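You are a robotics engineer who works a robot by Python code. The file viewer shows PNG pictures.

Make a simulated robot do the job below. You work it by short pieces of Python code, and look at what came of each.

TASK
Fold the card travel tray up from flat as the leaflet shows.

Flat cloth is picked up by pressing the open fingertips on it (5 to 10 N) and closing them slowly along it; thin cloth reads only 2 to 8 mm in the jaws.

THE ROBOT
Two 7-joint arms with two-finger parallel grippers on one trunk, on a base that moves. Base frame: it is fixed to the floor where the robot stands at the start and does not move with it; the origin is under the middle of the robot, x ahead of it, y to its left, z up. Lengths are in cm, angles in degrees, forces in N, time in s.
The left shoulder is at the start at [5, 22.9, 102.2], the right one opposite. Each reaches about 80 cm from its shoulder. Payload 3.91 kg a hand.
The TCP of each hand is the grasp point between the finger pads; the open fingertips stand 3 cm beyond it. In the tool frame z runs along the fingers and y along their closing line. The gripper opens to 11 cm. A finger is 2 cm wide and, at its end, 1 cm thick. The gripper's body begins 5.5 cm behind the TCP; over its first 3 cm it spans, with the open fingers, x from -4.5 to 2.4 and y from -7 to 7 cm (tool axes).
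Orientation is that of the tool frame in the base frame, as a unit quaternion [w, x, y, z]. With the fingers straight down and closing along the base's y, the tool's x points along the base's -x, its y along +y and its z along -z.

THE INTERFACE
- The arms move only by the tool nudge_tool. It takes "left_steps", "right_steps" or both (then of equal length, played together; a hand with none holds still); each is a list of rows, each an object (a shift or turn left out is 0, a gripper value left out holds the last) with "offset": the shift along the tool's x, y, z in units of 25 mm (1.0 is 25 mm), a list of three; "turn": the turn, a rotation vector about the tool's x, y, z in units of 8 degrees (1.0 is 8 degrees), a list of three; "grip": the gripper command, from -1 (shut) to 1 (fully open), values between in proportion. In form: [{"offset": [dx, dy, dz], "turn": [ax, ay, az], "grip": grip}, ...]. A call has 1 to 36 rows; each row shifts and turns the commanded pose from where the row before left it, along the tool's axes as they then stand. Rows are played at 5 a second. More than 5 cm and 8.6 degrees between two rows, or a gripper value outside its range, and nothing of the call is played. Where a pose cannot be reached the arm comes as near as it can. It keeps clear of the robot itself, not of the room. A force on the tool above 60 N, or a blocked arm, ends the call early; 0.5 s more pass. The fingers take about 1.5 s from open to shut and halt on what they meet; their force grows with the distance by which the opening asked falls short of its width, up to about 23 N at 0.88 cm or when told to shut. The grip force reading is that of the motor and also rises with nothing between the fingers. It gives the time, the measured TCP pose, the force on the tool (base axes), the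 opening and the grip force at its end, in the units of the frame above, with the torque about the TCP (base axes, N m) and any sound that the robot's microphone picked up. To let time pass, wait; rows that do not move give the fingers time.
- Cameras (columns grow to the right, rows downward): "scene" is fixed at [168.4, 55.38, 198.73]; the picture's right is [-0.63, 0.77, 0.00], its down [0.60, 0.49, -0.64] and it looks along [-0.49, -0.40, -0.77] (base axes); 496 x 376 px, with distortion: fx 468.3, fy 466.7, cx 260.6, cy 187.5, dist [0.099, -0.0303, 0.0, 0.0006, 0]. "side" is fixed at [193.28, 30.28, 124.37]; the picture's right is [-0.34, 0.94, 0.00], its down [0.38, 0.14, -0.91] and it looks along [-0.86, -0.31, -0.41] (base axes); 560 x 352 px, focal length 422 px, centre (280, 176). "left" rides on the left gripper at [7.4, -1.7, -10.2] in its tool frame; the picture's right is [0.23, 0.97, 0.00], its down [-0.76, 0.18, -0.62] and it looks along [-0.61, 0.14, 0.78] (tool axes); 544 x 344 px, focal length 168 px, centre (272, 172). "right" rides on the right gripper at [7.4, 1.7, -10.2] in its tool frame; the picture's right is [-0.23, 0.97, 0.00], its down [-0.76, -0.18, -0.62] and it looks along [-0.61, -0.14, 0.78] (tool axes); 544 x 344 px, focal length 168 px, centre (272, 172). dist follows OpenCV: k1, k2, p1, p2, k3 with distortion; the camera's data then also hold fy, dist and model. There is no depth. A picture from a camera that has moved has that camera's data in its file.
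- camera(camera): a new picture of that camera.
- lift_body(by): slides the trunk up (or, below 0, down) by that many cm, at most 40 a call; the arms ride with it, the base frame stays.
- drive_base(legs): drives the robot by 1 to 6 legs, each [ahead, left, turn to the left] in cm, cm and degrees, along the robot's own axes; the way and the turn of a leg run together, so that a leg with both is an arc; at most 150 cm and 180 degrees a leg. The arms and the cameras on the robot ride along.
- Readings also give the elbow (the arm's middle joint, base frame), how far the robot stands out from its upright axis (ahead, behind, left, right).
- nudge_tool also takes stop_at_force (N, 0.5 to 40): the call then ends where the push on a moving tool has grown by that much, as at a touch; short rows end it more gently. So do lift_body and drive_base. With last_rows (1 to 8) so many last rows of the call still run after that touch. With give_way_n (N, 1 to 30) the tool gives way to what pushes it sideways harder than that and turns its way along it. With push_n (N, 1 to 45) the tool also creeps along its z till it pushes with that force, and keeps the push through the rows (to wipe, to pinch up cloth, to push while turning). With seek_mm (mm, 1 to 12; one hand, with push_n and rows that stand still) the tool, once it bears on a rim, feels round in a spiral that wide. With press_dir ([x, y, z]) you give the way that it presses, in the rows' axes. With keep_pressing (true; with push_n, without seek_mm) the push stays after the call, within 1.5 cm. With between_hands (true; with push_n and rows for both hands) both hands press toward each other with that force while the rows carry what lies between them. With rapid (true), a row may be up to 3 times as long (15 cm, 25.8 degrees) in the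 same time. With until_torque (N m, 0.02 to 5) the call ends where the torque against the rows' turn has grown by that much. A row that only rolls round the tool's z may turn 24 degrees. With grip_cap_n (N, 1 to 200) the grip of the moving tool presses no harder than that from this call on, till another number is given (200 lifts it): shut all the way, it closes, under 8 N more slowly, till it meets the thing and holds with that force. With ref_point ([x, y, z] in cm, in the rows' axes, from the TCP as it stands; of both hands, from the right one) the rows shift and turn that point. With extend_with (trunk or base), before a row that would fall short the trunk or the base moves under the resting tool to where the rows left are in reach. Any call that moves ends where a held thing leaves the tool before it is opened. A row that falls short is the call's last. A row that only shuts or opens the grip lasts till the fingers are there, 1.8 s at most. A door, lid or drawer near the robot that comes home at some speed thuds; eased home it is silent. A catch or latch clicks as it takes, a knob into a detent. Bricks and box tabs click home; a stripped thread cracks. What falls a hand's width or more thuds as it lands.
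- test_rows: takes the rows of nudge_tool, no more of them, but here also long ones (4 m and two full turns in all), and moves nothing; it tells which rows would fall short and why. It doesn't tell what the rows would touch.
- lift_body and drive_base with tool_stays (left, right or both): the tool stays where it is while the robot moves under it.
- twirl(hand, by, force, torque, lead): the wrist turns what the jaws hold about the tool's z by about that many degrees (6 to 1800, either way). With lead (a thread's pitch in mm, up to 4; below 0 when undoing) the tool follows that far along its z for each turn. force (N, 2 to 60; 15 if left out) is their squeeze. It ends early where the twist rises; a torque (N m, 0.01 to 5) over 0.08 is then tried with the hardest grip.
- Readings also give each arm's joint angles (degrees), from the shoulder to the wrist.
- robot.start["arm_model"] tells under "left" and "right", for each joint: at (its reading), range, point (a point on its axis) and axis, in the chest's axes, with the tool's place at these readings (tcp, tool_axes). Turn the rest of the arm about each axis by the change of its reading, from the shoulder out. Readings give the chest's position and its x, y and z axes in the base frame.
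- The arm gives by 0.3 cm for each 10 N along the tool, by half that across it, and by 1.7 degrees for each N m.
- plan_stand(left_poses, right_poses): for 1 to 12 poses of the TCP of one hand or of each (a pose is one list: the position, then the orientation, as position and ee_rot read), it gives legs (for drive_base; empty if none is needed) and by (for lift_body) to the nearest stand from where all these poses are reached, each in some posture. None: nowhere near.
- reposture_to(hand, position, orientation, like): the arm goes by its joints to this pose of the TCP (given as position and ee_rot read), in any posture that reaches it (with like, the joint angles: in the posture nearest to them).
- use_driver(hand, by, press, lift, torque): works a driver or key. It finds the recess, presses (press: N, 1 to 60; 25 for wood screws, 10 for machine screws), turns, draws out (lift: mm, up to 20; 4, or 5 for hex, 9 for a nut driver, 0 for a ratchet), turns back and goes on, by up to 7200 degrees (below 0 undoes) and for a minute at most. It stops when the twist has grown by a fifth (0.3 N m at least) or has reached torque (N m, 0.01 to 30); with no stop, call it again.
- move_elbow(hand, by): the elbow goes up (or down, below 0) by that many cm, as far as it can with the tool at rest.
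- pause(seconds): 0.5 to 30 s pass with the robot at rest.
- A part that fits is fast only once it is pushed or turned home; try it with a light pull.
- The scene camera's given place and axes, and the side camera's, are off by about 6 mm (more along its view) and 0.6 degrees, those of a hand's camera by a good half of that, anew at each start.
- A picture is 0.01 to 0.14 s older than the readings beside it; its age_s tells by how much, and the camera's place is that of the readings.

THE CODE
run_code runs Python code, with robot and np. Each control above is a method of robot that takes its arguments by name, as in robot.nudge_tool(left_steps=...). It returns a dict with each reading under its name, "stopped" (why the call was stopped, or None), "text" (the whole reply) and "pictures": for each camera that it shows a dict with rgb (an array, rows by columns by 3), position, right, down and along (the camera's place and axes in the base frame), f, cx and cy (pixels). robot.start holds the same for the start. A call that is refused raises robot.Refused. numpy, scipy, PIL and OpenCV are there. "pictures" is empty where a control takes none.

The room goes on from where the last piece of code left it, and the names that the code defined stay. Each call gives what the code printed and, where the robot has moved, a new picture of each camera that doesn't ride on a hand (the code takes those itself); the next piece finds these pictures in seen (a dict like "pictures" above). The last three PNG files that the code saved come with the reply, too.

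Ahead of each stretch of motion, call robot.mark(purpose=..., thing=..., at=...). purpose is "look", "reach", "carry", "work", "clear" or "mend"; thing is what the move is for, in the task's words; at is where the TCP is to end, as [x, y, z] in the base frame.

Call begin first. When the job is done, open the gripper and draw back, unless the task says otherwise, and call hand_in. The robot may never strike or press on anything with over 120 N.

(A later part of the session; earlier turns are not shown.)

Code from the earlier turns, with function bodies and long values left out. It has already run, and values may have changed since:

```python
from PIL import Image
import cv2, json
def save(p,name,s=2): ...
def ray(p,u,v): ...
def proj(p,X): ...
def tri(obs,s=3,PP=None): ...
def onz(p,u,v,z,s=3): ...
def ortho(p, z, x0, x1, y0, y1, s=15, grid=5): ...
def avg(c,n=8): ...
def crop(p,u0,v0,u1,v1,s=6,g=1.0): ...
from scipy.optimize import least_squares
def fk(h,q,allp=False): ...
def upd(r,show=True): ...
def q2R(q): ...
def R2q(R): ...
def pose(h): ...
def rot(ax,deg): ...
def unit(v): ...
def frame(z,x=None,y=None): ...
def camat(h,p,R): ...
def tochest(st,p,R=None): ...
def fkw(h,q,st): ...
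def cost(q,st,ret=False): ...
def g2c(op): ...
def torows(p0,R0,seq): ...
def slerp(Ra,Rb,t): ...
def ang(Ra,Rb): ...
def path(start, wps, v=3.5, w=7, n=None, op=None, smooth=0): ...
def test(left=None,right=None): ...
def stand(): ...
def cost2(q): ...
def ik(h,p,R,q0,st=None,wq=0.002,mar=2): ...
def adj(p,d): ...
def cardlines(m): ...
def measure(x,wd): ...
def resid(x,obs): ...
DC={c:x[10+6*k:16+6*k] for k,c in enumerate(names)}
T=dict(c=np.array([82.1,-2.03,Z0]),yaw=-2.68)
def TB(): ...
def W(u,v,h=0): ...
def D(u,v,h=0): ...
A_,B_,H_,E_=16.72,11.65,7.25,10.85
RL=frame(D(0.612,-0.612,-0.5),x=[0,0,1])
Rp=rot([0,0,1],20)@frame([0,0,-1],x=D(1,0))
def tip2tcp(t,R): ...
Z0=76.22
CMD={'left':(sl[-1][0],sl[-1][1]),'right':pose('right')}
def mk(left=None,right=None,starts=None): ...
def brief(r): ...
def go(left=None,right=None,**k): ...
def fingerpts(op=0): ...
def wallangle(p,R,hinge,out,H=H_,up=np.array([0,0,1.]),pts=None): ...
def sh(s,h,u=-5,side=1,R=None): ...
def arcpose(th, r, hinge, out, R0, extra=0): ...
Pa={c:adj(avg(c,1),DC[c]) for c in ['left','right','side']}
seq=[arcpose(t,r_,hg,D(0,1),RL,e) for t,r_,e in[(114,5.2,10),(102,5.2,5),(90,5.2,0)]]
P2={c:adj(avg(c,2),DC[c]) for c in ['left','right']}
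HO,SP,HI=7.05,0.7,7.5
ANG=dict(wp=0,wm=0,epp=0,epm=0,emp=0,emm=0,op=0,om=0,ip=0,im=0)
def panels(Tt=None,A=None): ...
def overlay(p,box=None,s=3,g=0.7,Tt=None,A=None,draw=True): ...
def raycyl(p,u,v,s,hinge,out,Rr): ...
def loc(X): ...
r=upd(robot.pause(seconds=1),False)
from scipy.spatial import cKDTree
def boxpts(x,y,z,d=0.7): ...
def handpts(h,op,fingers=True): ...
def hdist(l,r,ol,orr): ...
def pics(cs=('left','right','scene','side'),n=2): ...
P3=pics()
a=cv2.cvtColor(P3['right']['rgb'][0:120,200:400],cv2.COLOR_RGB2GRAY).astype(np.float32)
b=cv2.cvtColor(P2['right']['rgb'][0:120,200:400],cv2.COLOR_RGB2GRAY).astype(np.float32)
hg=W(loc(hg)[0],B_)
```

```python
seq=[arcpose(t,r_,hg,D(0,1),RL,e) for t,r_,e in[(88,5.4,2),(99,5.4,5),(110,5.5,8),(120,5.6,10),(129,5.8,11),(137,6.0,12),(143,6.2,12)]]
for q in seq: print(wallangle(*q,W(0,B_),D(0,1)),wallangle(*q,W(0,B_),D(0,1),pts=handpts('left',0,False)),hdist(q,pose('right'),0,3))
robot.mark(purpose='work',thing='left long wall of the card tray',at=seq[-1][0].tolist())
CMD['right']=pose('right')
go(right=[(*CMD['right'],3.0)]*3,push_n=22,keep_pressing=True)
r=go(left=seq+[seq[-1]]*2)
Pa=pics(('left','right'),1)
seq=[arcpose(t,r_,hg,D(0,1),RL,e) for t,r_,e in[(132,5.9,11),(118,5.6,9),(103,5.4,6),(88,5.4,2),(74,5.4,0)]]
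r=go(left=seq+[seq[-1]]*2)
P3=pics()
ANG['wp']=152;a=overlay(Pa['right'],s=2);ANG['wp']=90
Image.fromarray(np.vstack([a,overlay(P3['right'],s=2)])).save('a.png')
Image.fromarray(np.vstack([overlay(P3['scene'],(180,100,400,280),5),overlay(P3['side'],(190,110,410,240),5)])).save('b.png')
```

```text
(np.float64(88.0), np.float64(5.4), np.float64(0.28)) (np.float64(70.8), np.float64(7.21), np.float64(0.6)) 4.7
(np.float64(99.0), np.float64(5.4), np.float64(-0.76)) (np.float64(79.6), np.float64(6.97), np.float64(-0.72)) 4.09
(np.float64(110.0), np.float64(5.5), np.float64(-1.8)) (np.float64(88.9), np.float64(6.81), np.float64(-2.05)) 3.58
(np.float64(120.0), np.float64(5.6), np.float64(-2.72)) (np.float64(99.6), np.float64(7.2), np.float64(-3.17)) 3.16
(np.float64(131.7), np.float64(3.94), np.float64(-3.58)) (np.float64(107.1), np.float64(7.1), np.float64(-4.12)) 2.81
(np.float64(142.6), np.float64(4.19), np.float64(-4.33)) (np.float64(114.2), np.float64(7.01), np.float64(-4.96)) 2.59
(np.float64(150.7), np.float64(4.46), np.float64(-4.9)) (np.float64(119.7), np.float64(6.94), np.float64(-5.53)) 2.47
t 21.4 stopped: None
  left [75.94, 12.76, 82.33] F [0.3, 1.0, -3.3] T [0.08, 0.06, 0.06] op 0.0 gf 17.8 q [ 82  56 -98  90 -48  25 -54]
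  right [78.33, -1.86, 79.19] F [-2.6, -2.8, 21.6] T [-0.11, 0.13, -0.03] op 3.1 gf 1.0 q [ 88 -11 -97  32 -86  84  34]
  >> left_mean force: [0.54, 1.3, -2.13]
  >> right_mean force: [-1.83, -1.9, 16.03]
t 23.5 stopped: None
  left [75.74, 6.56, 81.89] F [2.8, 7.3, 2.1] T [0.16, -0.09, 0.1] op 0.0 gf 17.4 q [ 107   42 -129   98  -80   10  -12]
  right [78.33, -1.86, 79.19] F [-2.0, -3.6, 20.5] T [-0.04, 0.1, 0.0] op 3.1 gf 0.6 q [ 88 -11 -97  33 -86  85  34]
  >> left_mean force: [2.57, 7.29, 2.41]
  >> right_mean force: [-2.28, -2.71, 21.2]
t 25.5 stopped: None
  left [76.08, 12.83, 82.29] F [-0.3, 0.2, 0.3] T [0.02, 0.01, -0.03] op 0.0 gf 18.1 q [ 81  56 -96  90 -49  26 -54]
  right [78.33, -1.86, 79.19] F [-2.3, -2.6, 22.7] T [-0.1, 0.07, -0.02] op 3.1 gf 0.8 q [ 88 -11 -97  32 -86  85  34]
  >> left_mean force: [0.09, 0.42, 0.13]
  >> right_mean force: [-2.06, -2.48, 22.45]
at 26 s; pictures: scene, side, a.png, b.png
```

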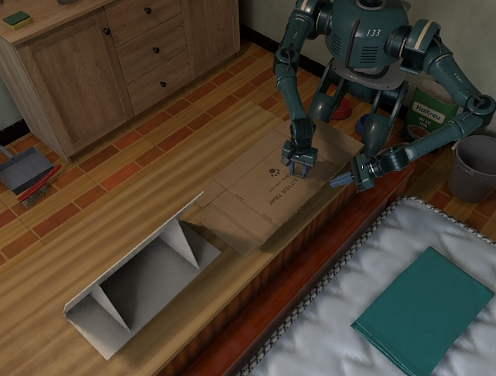

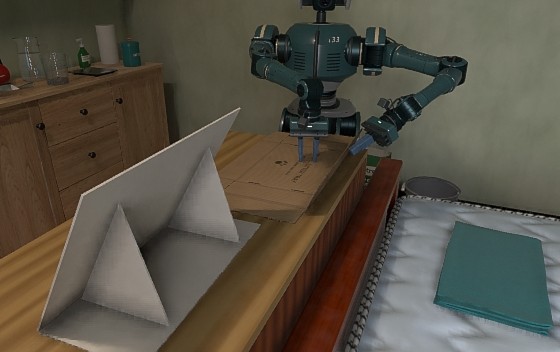

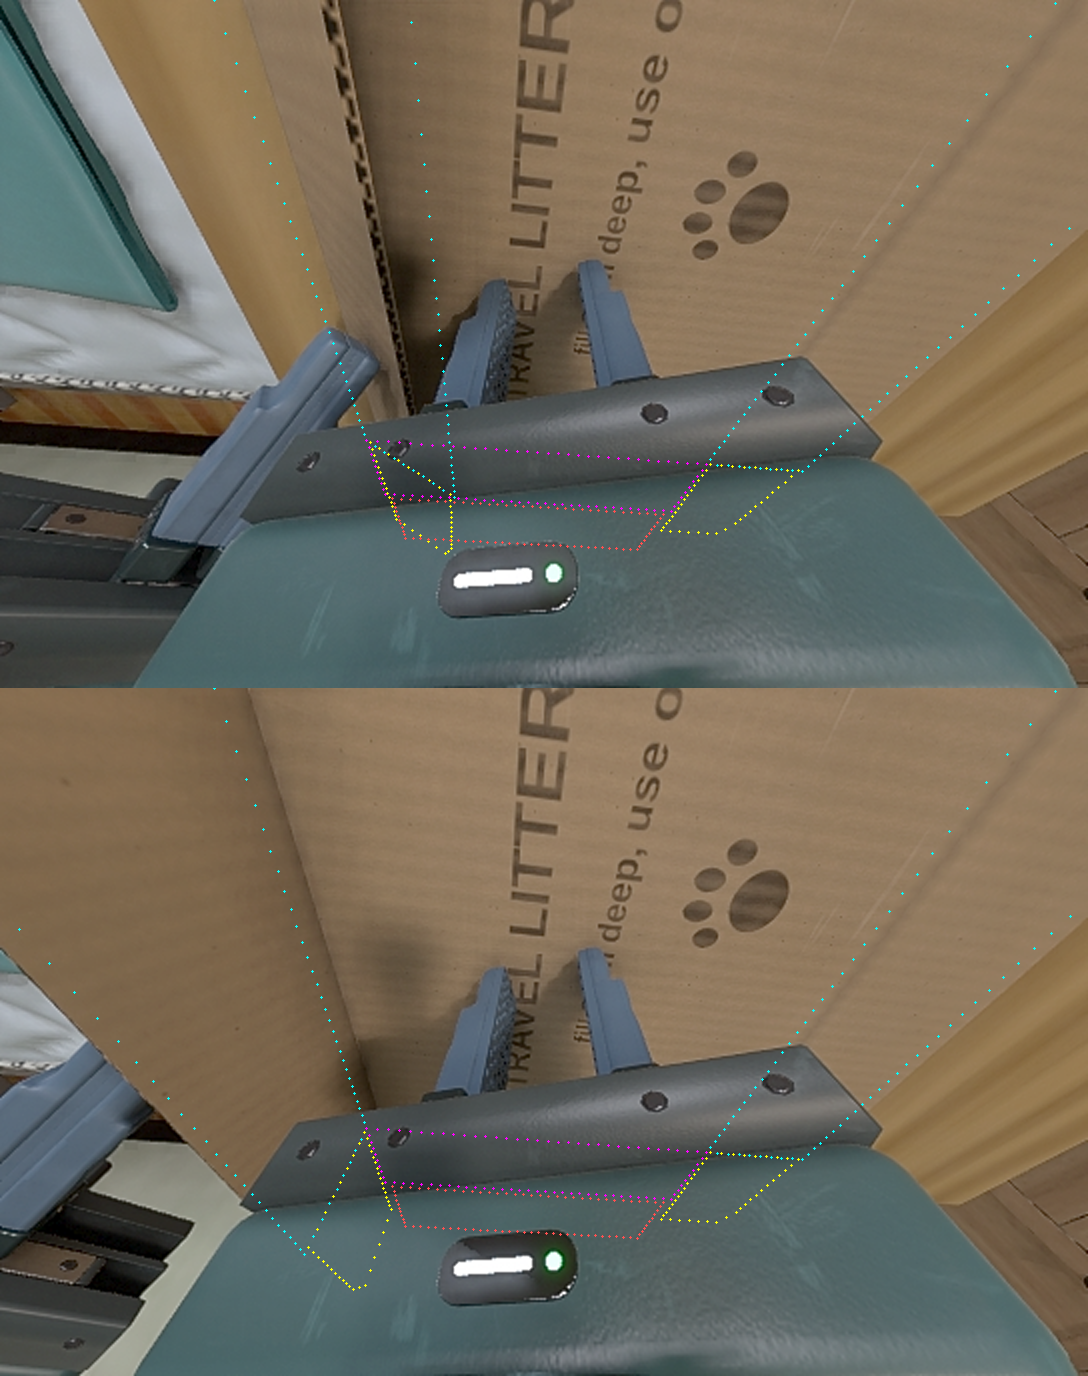

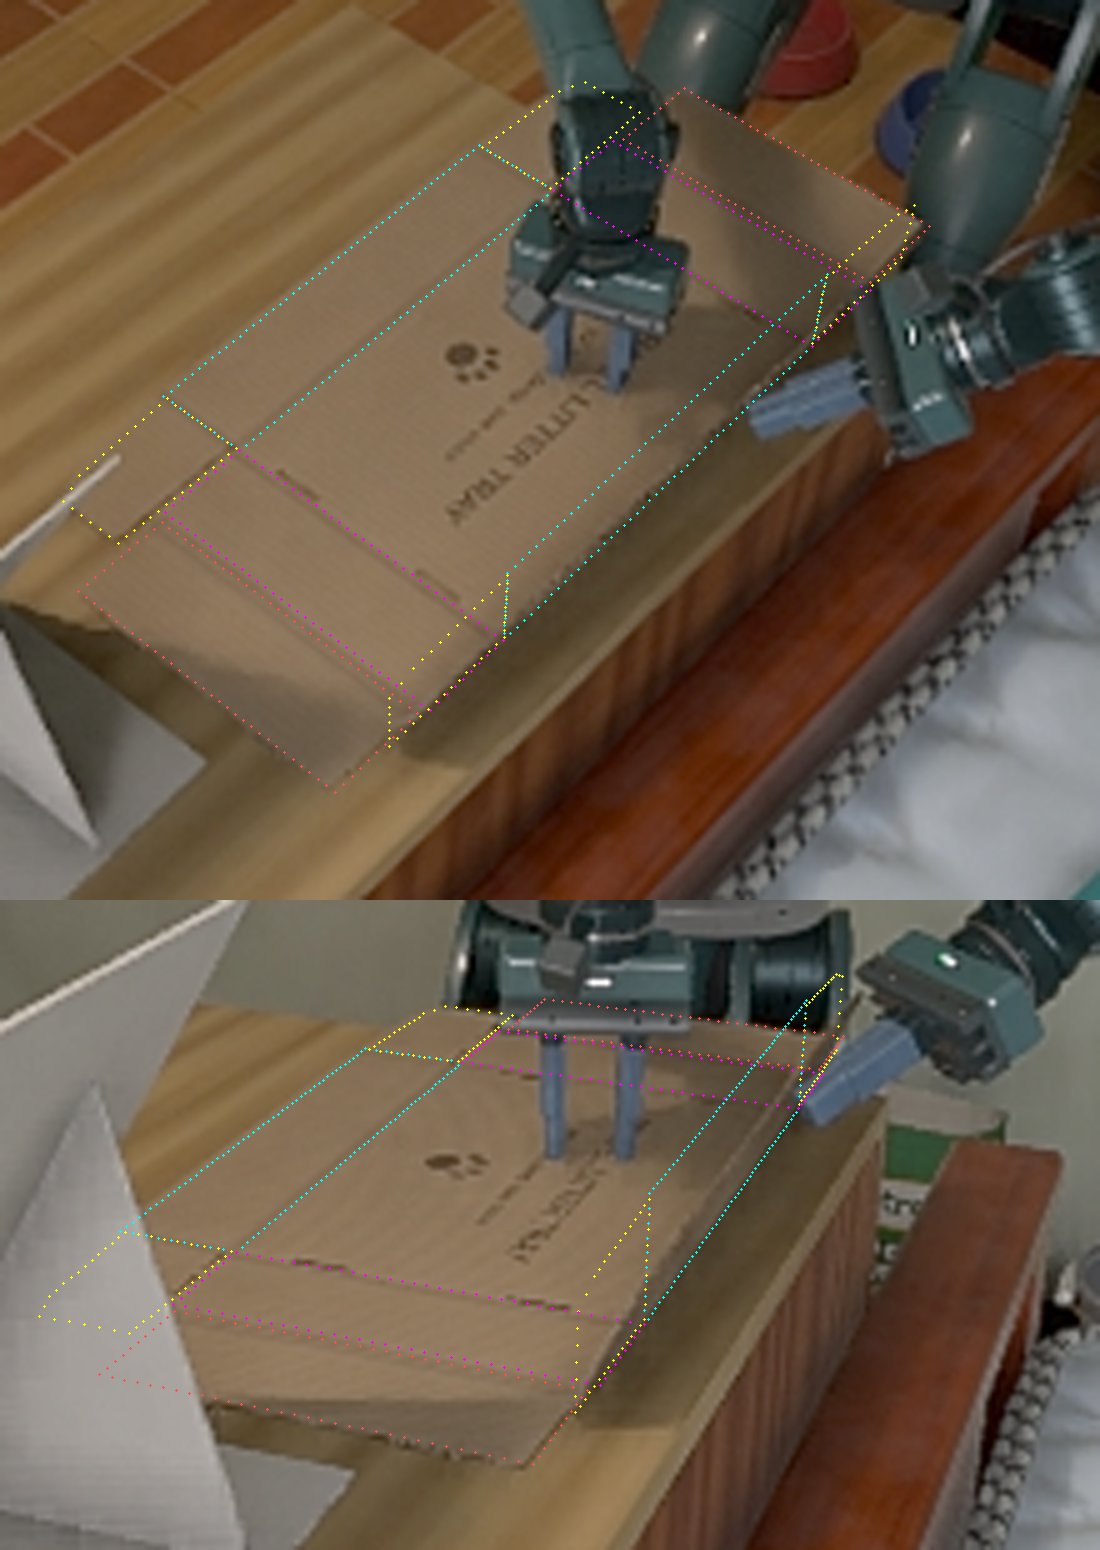

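```python
def fit(obs,free,PP=None,show=True,pose_free=True):
    # obs: (cam,u,v,panel,i,j): pixel lies on the edge i-j of the panel (j None: on corner i)
    PP=PP or P3
    def un(x):
        Tt=dict(c=T['c']+np.array([x[0],x[1],0]),yaw=T['yaw']+x[2]);A=dict(ANG);A.update(zip(free,x[3:]));return Tt,A
    def f(x):
        Pn=panels(*un(x));r=[]
        for c,u,v,k,i,j in obs:
            o,d=ray(PP[c],u,v);a=Pn[k][i]-o
            if j is None: r+=list(np.cross(unit(a),d)*PP[c]['f'])
            else: r.append(unit(np.cross(a,Pn[k][j]-o))@d*PP[c]['f'])
        return np.r_[r,x[:3]*(0.05 if pose_free else 1e3)]
    r=least_squares(f,np.r_[0,0,0,[ANG[k] for k in free]]);Tt,A=un(r.x);T.update(Tt);ANG.update(A)
    if show: print('shift',r.x[:3],'T',T['c'],round(T['yaw'],2),{k:round(float(ANG[k]),1) for k in free},'res',r.fun[:-3].round(1))
fit([('right',247/2,1,'base',2,3),('right',372/2,(1100-688)/2,'base',2,3),('right',1060/2,(700-688)/2,'base',0,1),('right',810/2,(1040-688)/2,'base',0,1),('right',1085/2,(940-688)/2,'wm',2,3),('right',880/2,(1118-688)/2,'wm',2,3),
     ('right',2/2,(952-688)/2,'wp',2,3),('right',240/2,(1198-688)/2,'wp',2,3),('scene',180+225/5,100+445/5,'base',1,None),('scene',180+680/5,100+82/5,'im',3,None)],['wp'])
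w_=ANG['wp'];ANG['wp']=135
fit([('right',332/2,1,'wp',2,3),('right',405/2,400/2,'wp',2,3)],['wp'],Pa,pose_free=False);ANG['wp']=w_
print(wallangle(*pose('left'),W(0,B_),D(0,1)),loc(pose('right')[0]))
Image.fromarray(overlay(P3['left'],s=3)).save('a.png')
```

```text
shift [-0.1  -0.87  0.49] T [82.13 -4.41 76.22] -1.89 {'wp': 73.1} res [-0.4  0.5 -3.  -0.  -2.6 -2.8  0.1 -0.2 -0.9 -0.5  0.8  0.8  0.7 -1.1]
shift [-0. -0. -0.] T [82.13 -4.41 76.22] -1.89 {'wp': 131.7} res [-1.2  1.7]
(np.float64(66.8), np.float64(6.03), np.float64(2.46)) [-3.89  2.42  2.97]
at 26 s; pictures: a.png
```

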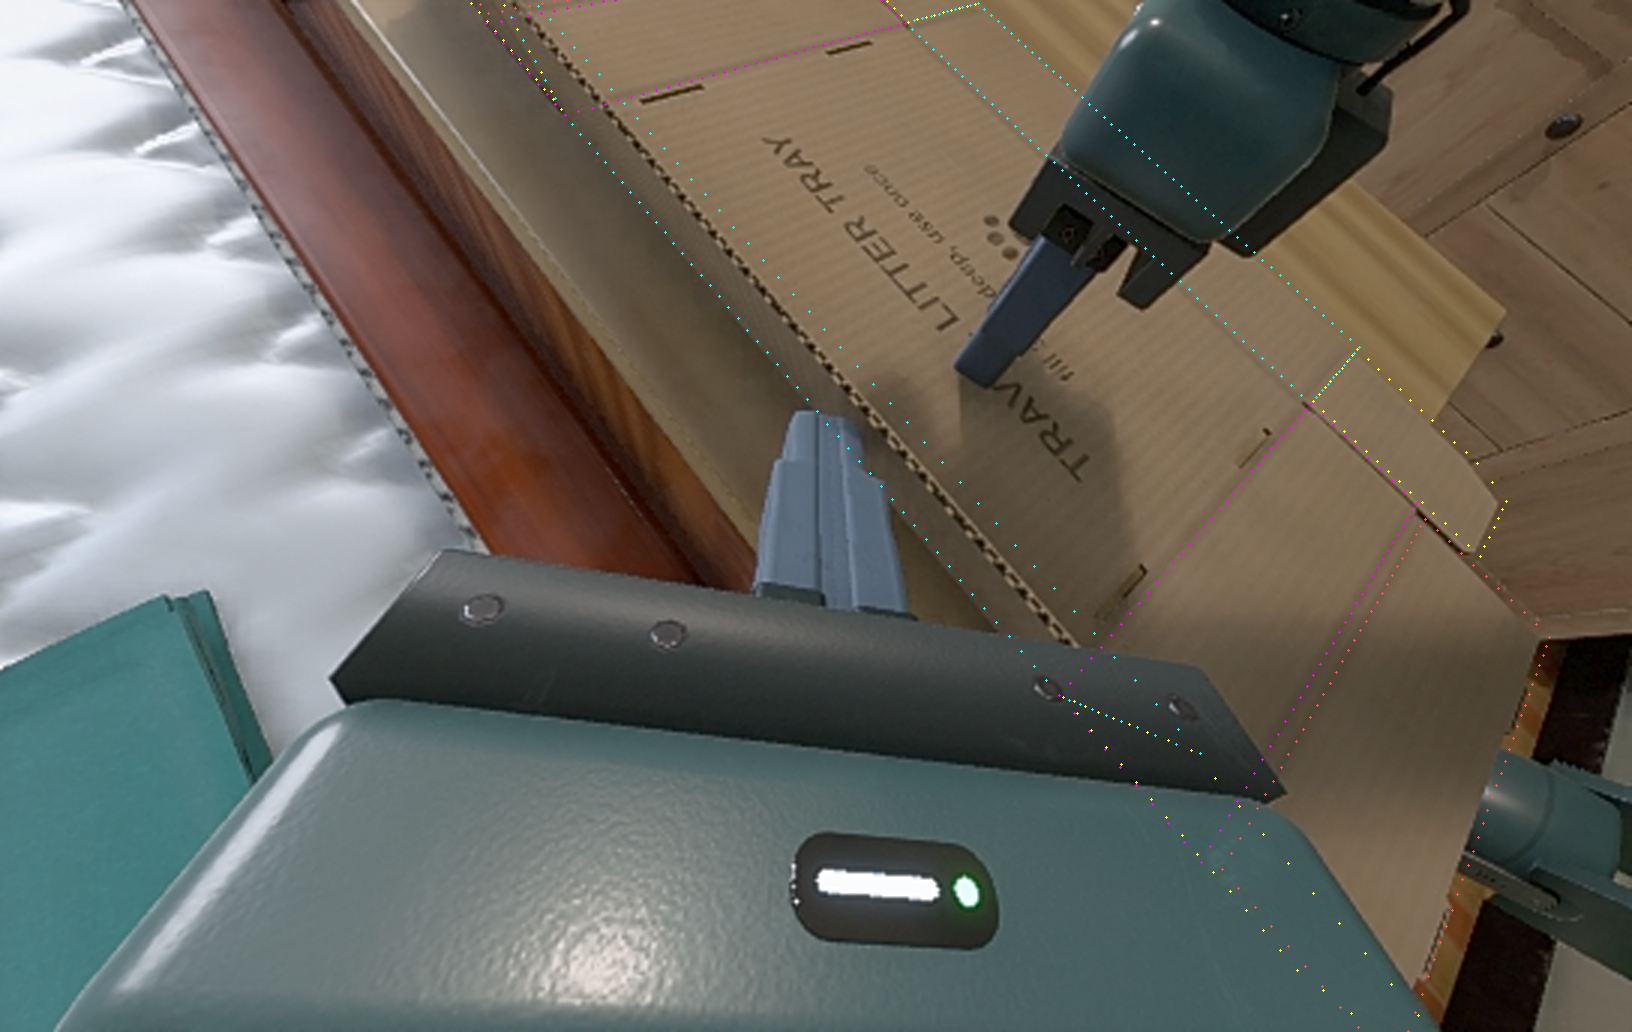

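```python
UP=np.array([0,0,1.])
TIPC=np.array([[a,b,3.] for a in(1,-1) for b in(1,-1)])
def rollpath(ths,extras,r0,slide,hinge,out,R0,up=UP,corners=TIPC,Rs=None,verbose=False):
    # fingertip rolls on the panel's outer face while the panel turns about its crease
    ax=np.cross(out,up);res=[];c=None;r=r0
    for k,(th,e) in enumerate(zip(ths,extras)):
        R=Rs[k] if Rs is not None else rot(ax,e)@R0
        t=np.radians(th);d=out*np.cos(t)+up*np.sin(t);n=out*np.sin(t)-up*np.cos(t);C=corners@R.T;j=np.argmin(C@n)
        if c is None: c=j;a0=0
        else: r-=slide*abs(th-ths[k-1])/10
        p=hinge-0.09*up+r*d+0.09*n+a0*ax-C[c];p=p+n*((C[c]-C[j])@n)
        r=(p+C[j]-hinge+0.09*up)@d;a0=(p+C[j]-hinge)@ax;c=j;res.append((p,R))
        if verbose: print(th,j,round(r,2),p)
    return res
ths=[72,84,96,108,120,131,141,150,157,162];ex=[0,4,8,12,16,20,23,25,26,26]
hg=W(loc(hg)[0],B_)
seq=rollpath(ths,ex,6.75,0.07,hg,D(0,1),RL,verbose=True)
pr=(W(-3.9,-3.2,3),Rp)
for q in seq: print(wallangle(*q,W(0,B_),D(0,1)),wallangle(*q,W(0,B_),D(0,1),pts=handpts('left',0,False)),hdist(q,pr,0,3))
robot.mark(purpose='reach',thing='floor of the card tray, to hold it down',at=pr[0].tolist())
CMD['right']=pose('right')
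go(right=[(W(-3.9,2.4,4.3),Rp),(W(-3.9,-0.5,4.6),Rp),(W(-3.9,-3.2,4.4),Rp),(W(-3.9,-3.2,3.8),Rp)])
print(loc(pose('right')[0]))
```

```text
72 0 6.75 [75.93 12.54 83.16]
84 0 6.67 [75.88 11.11 83.59]
96 0 6.58 [75.83  9.66 83.72]
108 0 6.5 [75.79  8.26 83.57]
120 0 6.41 [75.74  6.96 83.14]
131 0 6.34 [75.71  5.89 82.57]
141 2 4.4 [75.69  5.2  82.01]
150 2 4.34 [75.67  4.74 81.45]
157 2 4.29 [75.66  4.49 80.98]
162 2 4.25 [75.66  4.38 80.62]
(np.float64(72.0), np.float64(6.75), np.float64(2.17)) None 9.97
(np.float64(84.0), np.float64(6.67), np.float64(0.79)) None 8.58
(np.float64(96.0), np.float64(6.58), np.float64(-0.6)) None 7.28
(np.float64(108.0), np.float64(6.5), np.float64(-1.92)) None 6.18
(np.float64(120.0), np.float64(6.41), np.float64(-3.13)) None 5.43
(np.float64(131.0), np.float64(6.34), np.float64(-4.09)) (np.float64(77.7), np.float64(7.03), np.float64(-5.4)) 5.2
(np.float64(141.0), np.float64(4.4), np.float64(-4.7)) (np.float64(117.0), np.float64(6.98), np.float64(-6.29)) 4.8
(np.float64(150.0), np.float64(4.34), np.float64(-5.09)) (np.float64(122.8), np.float64(6.7), np.float64(-6.87)) 3.72
(np.float64(157.0), np.float64(4.29), np.float64(-5.32)) (np.float64(128.1), np.float64(7.07), np.float64(-7.18)) 3.05
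(np.float64(162.0), np.float64(4.26), np.float64(-5.42)) (np.float64(130.7), np.float64(6.86), np.float64(-7.29)) 2.79
t 26.7 stopped: None
  left [76.23, 12.75, 82.07] F [-1.0, 1.4, 0.4] T [-0.01, -0.02, 0.0] op 0.0 gf 17.8 q [ 81  56 -96  90 -50  26 -54]
  right [77.93, -7.7, 79.27] F [1.8, -0.3, 3.5] T [-0.03, -0.01, 0.0] op 3.04 gf 0.0 q [ 89   4 -97  54 -86  84  40]
[-4.09 -3.43  3.05]
at 27 s; pictures: scene, side
```

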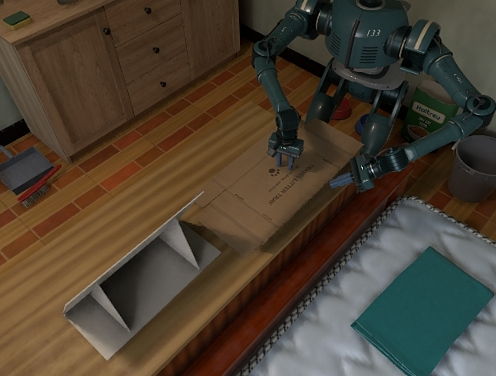

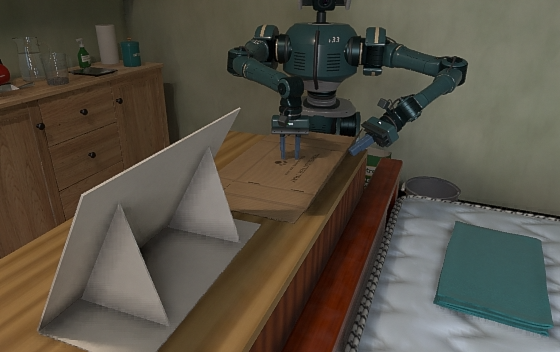

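```python
go(right=[CMD['right']]*2,push_n=25,keep_pressing=True)
P3=pics()
def show2(name='a.png',draw=True): Image.fromarray(np.vstack([overlay(P3['left'],s=2,draw=draw),overlay(P3['right'],s=2,draw=draw)])).save(name)
SB=(180,80,400,280);DB=(190,90,410,240)
def showf(name='b.png',draw=True): Image.fromarray(np.vstack([overlay(P3['scene'],SB,5,draw=draw),overlay(P3['side'],DB,5,draw=draw)])).save(name)
ANG['wp']=70
show2();showf()
```

```text
t 27.4 stopped: None
  left [76.15, 12.89, 82.18] F [1.2, 0.9, -1.2] T [0.0, 0.02, 0.04] op 0.0 gf 18.0 q [ 81  56 -96  90 -50  26 -54]
  right [77.92, -7.7, 79.26] F [-1.6, -4.1, 21.7] T [-0.08, 0.11, 0.04] op 3.04 gf 0.0 q [ 89   4 -97  53 -87  84  40]
  >> left_mean force: [1.16, 0.68, -0.64]
  >> right_mean force: [-0.16, -2.53, 14.23]
at 27 s; pictures: scene, side, a.png, b.png
```

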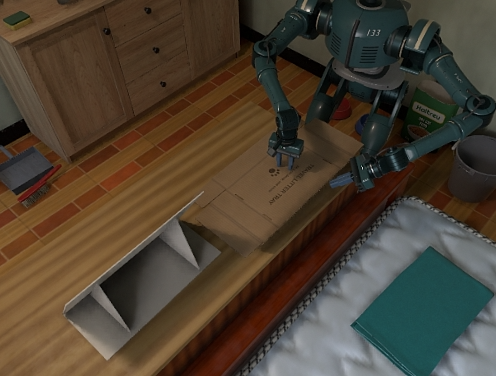

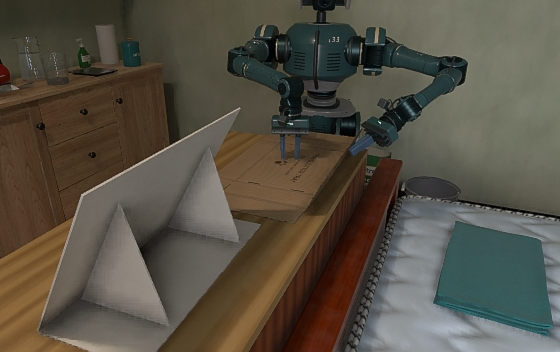

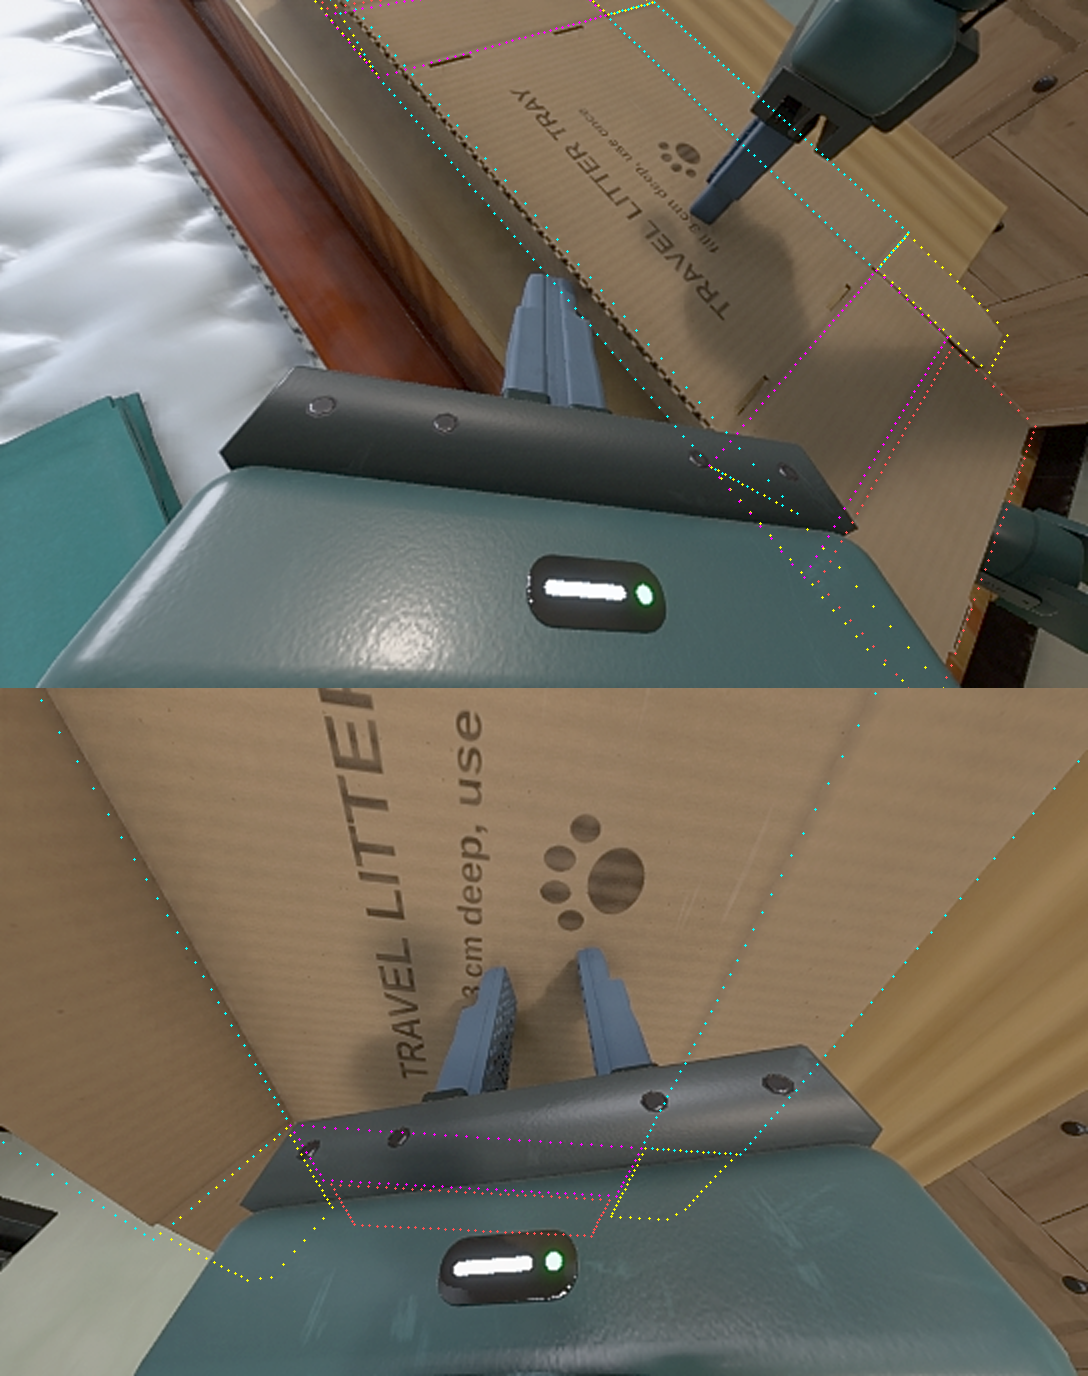

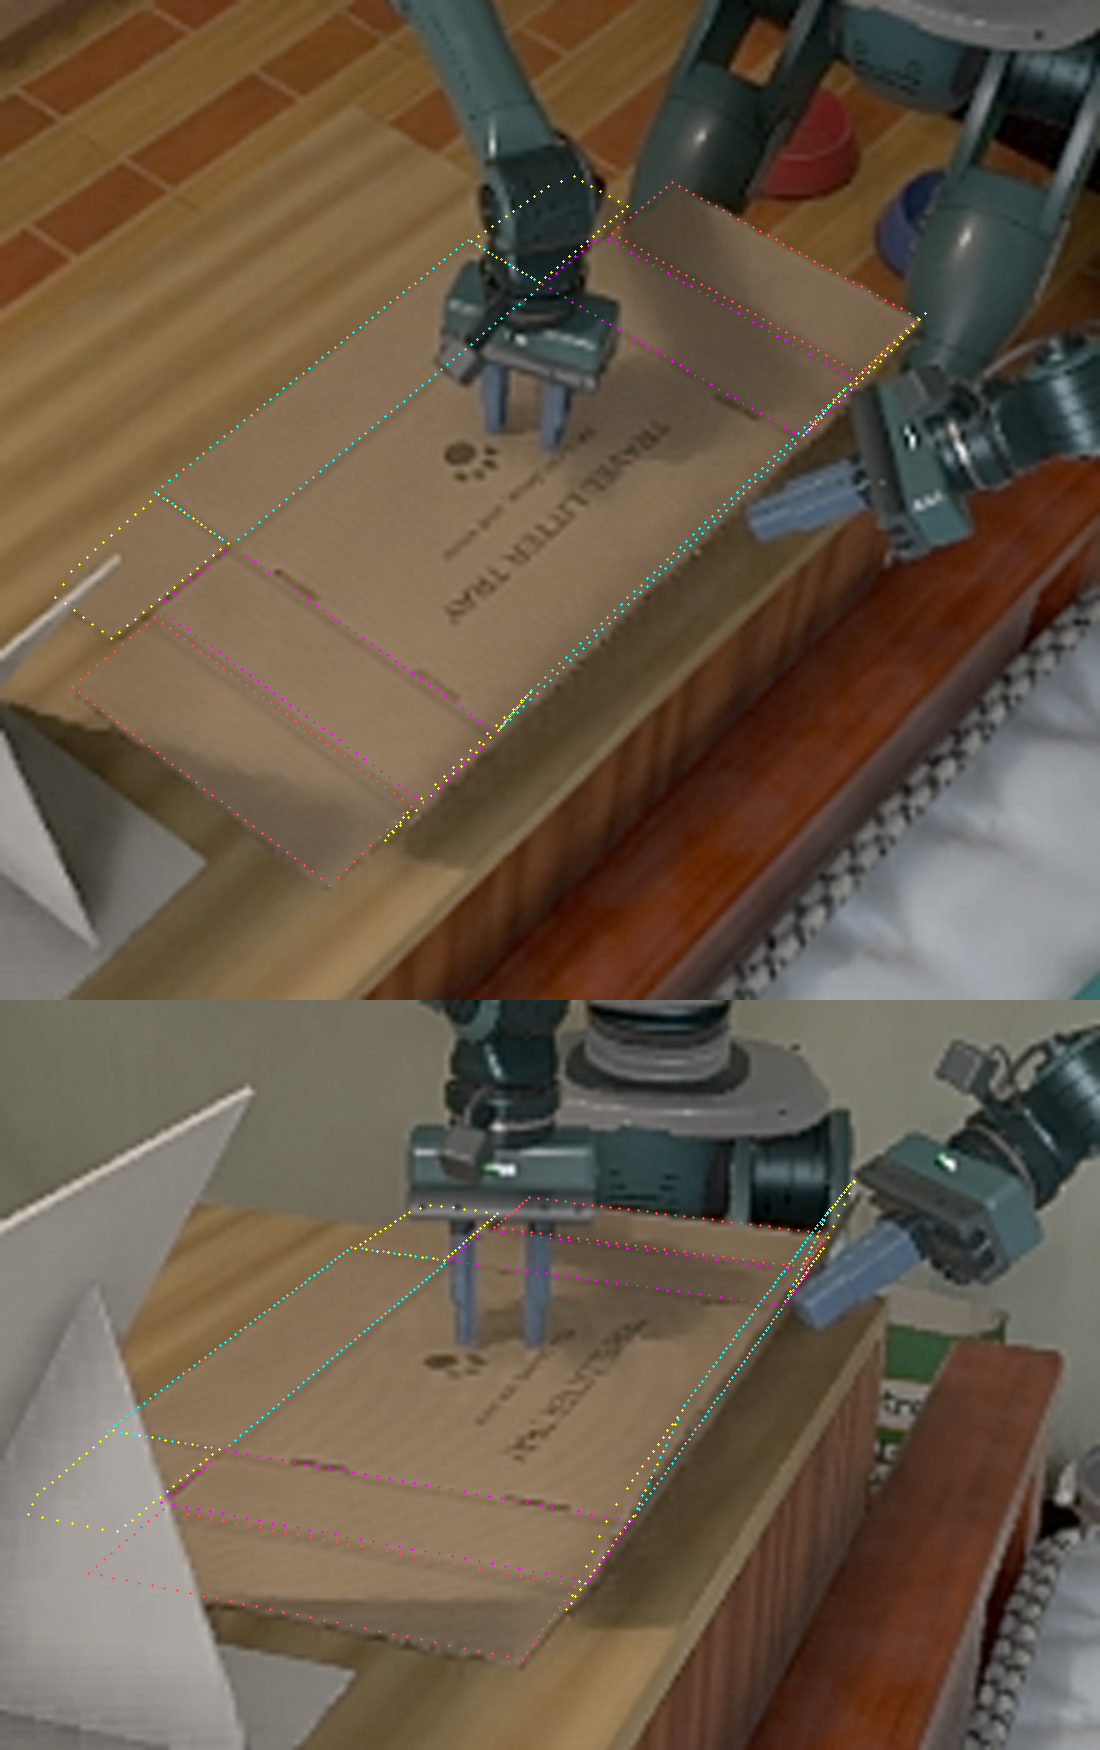

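```python
robot.mark(purpose='work',thing='left long wall of the card tray',at=seq[-1][0].tolist())
pre=rollpath([60],[0],6.7,0,hg,D(0,1),RL)
r=go(left=pre+seq+[seq[-1]]*4)
Pa=pics(('left','right','side'),1);pa=pose('left')
back=[seq[i] for i in(7,5,4,3,2,1,0)]
r=go(left=back+[back[-1]]*2)
P3=pics()
ANG['wp']=162;a=np.vstack([overlay(Pa['left'],s=2),overlay(Pa['right'],s=2)]);ANG['wp']=85
Image.fromarray(a).save('c.png');show2();showf()
```

```text
t 30.5 stopped: None
  left [75.93, 4.45, 81.91] F [1.2, 5.6, 14.4] T [0.01, -0.13, 0.06] op 0.0 gf 18.4 q [ 104   39 -122  101 -113   26   14]
  right [77.91, -7.7, 79.25] F [-1.0, -3.0, 23.2] T [-0.09, 0.1, 0.04] op 3.04 gf 0.1 q [ 89   4 -97  53 -87  83  40]
  >> left_mean force: [0.65, 6.34, 14.96]
  >> right_mean force: [0.2, -3.0, 23.78]
t 32.7 stopped: None
  left [75.91, 12.25, 83.47] F [0.3, 0.0, -0.1] T [0.02, 0.02, -0.01] op 0.0 gf 18.3 q [ 82  56 -95  91 -52  26 -50]
  right [77.92, -7.7, 79.25] F [-1.6, -3.3, 24.4] T [-0.09, 0.12, 0.04] op 3.04 gf 0.1 q [ 89   4 -97  53 -87  83  40]
  >> left_mean force: [0.05, 0.13, 0.09]
  >> right_mean force: [-1.38, -3.91, 24.18]
at 33 s; pictures: scene, side, c.png, a.png, b.png
```

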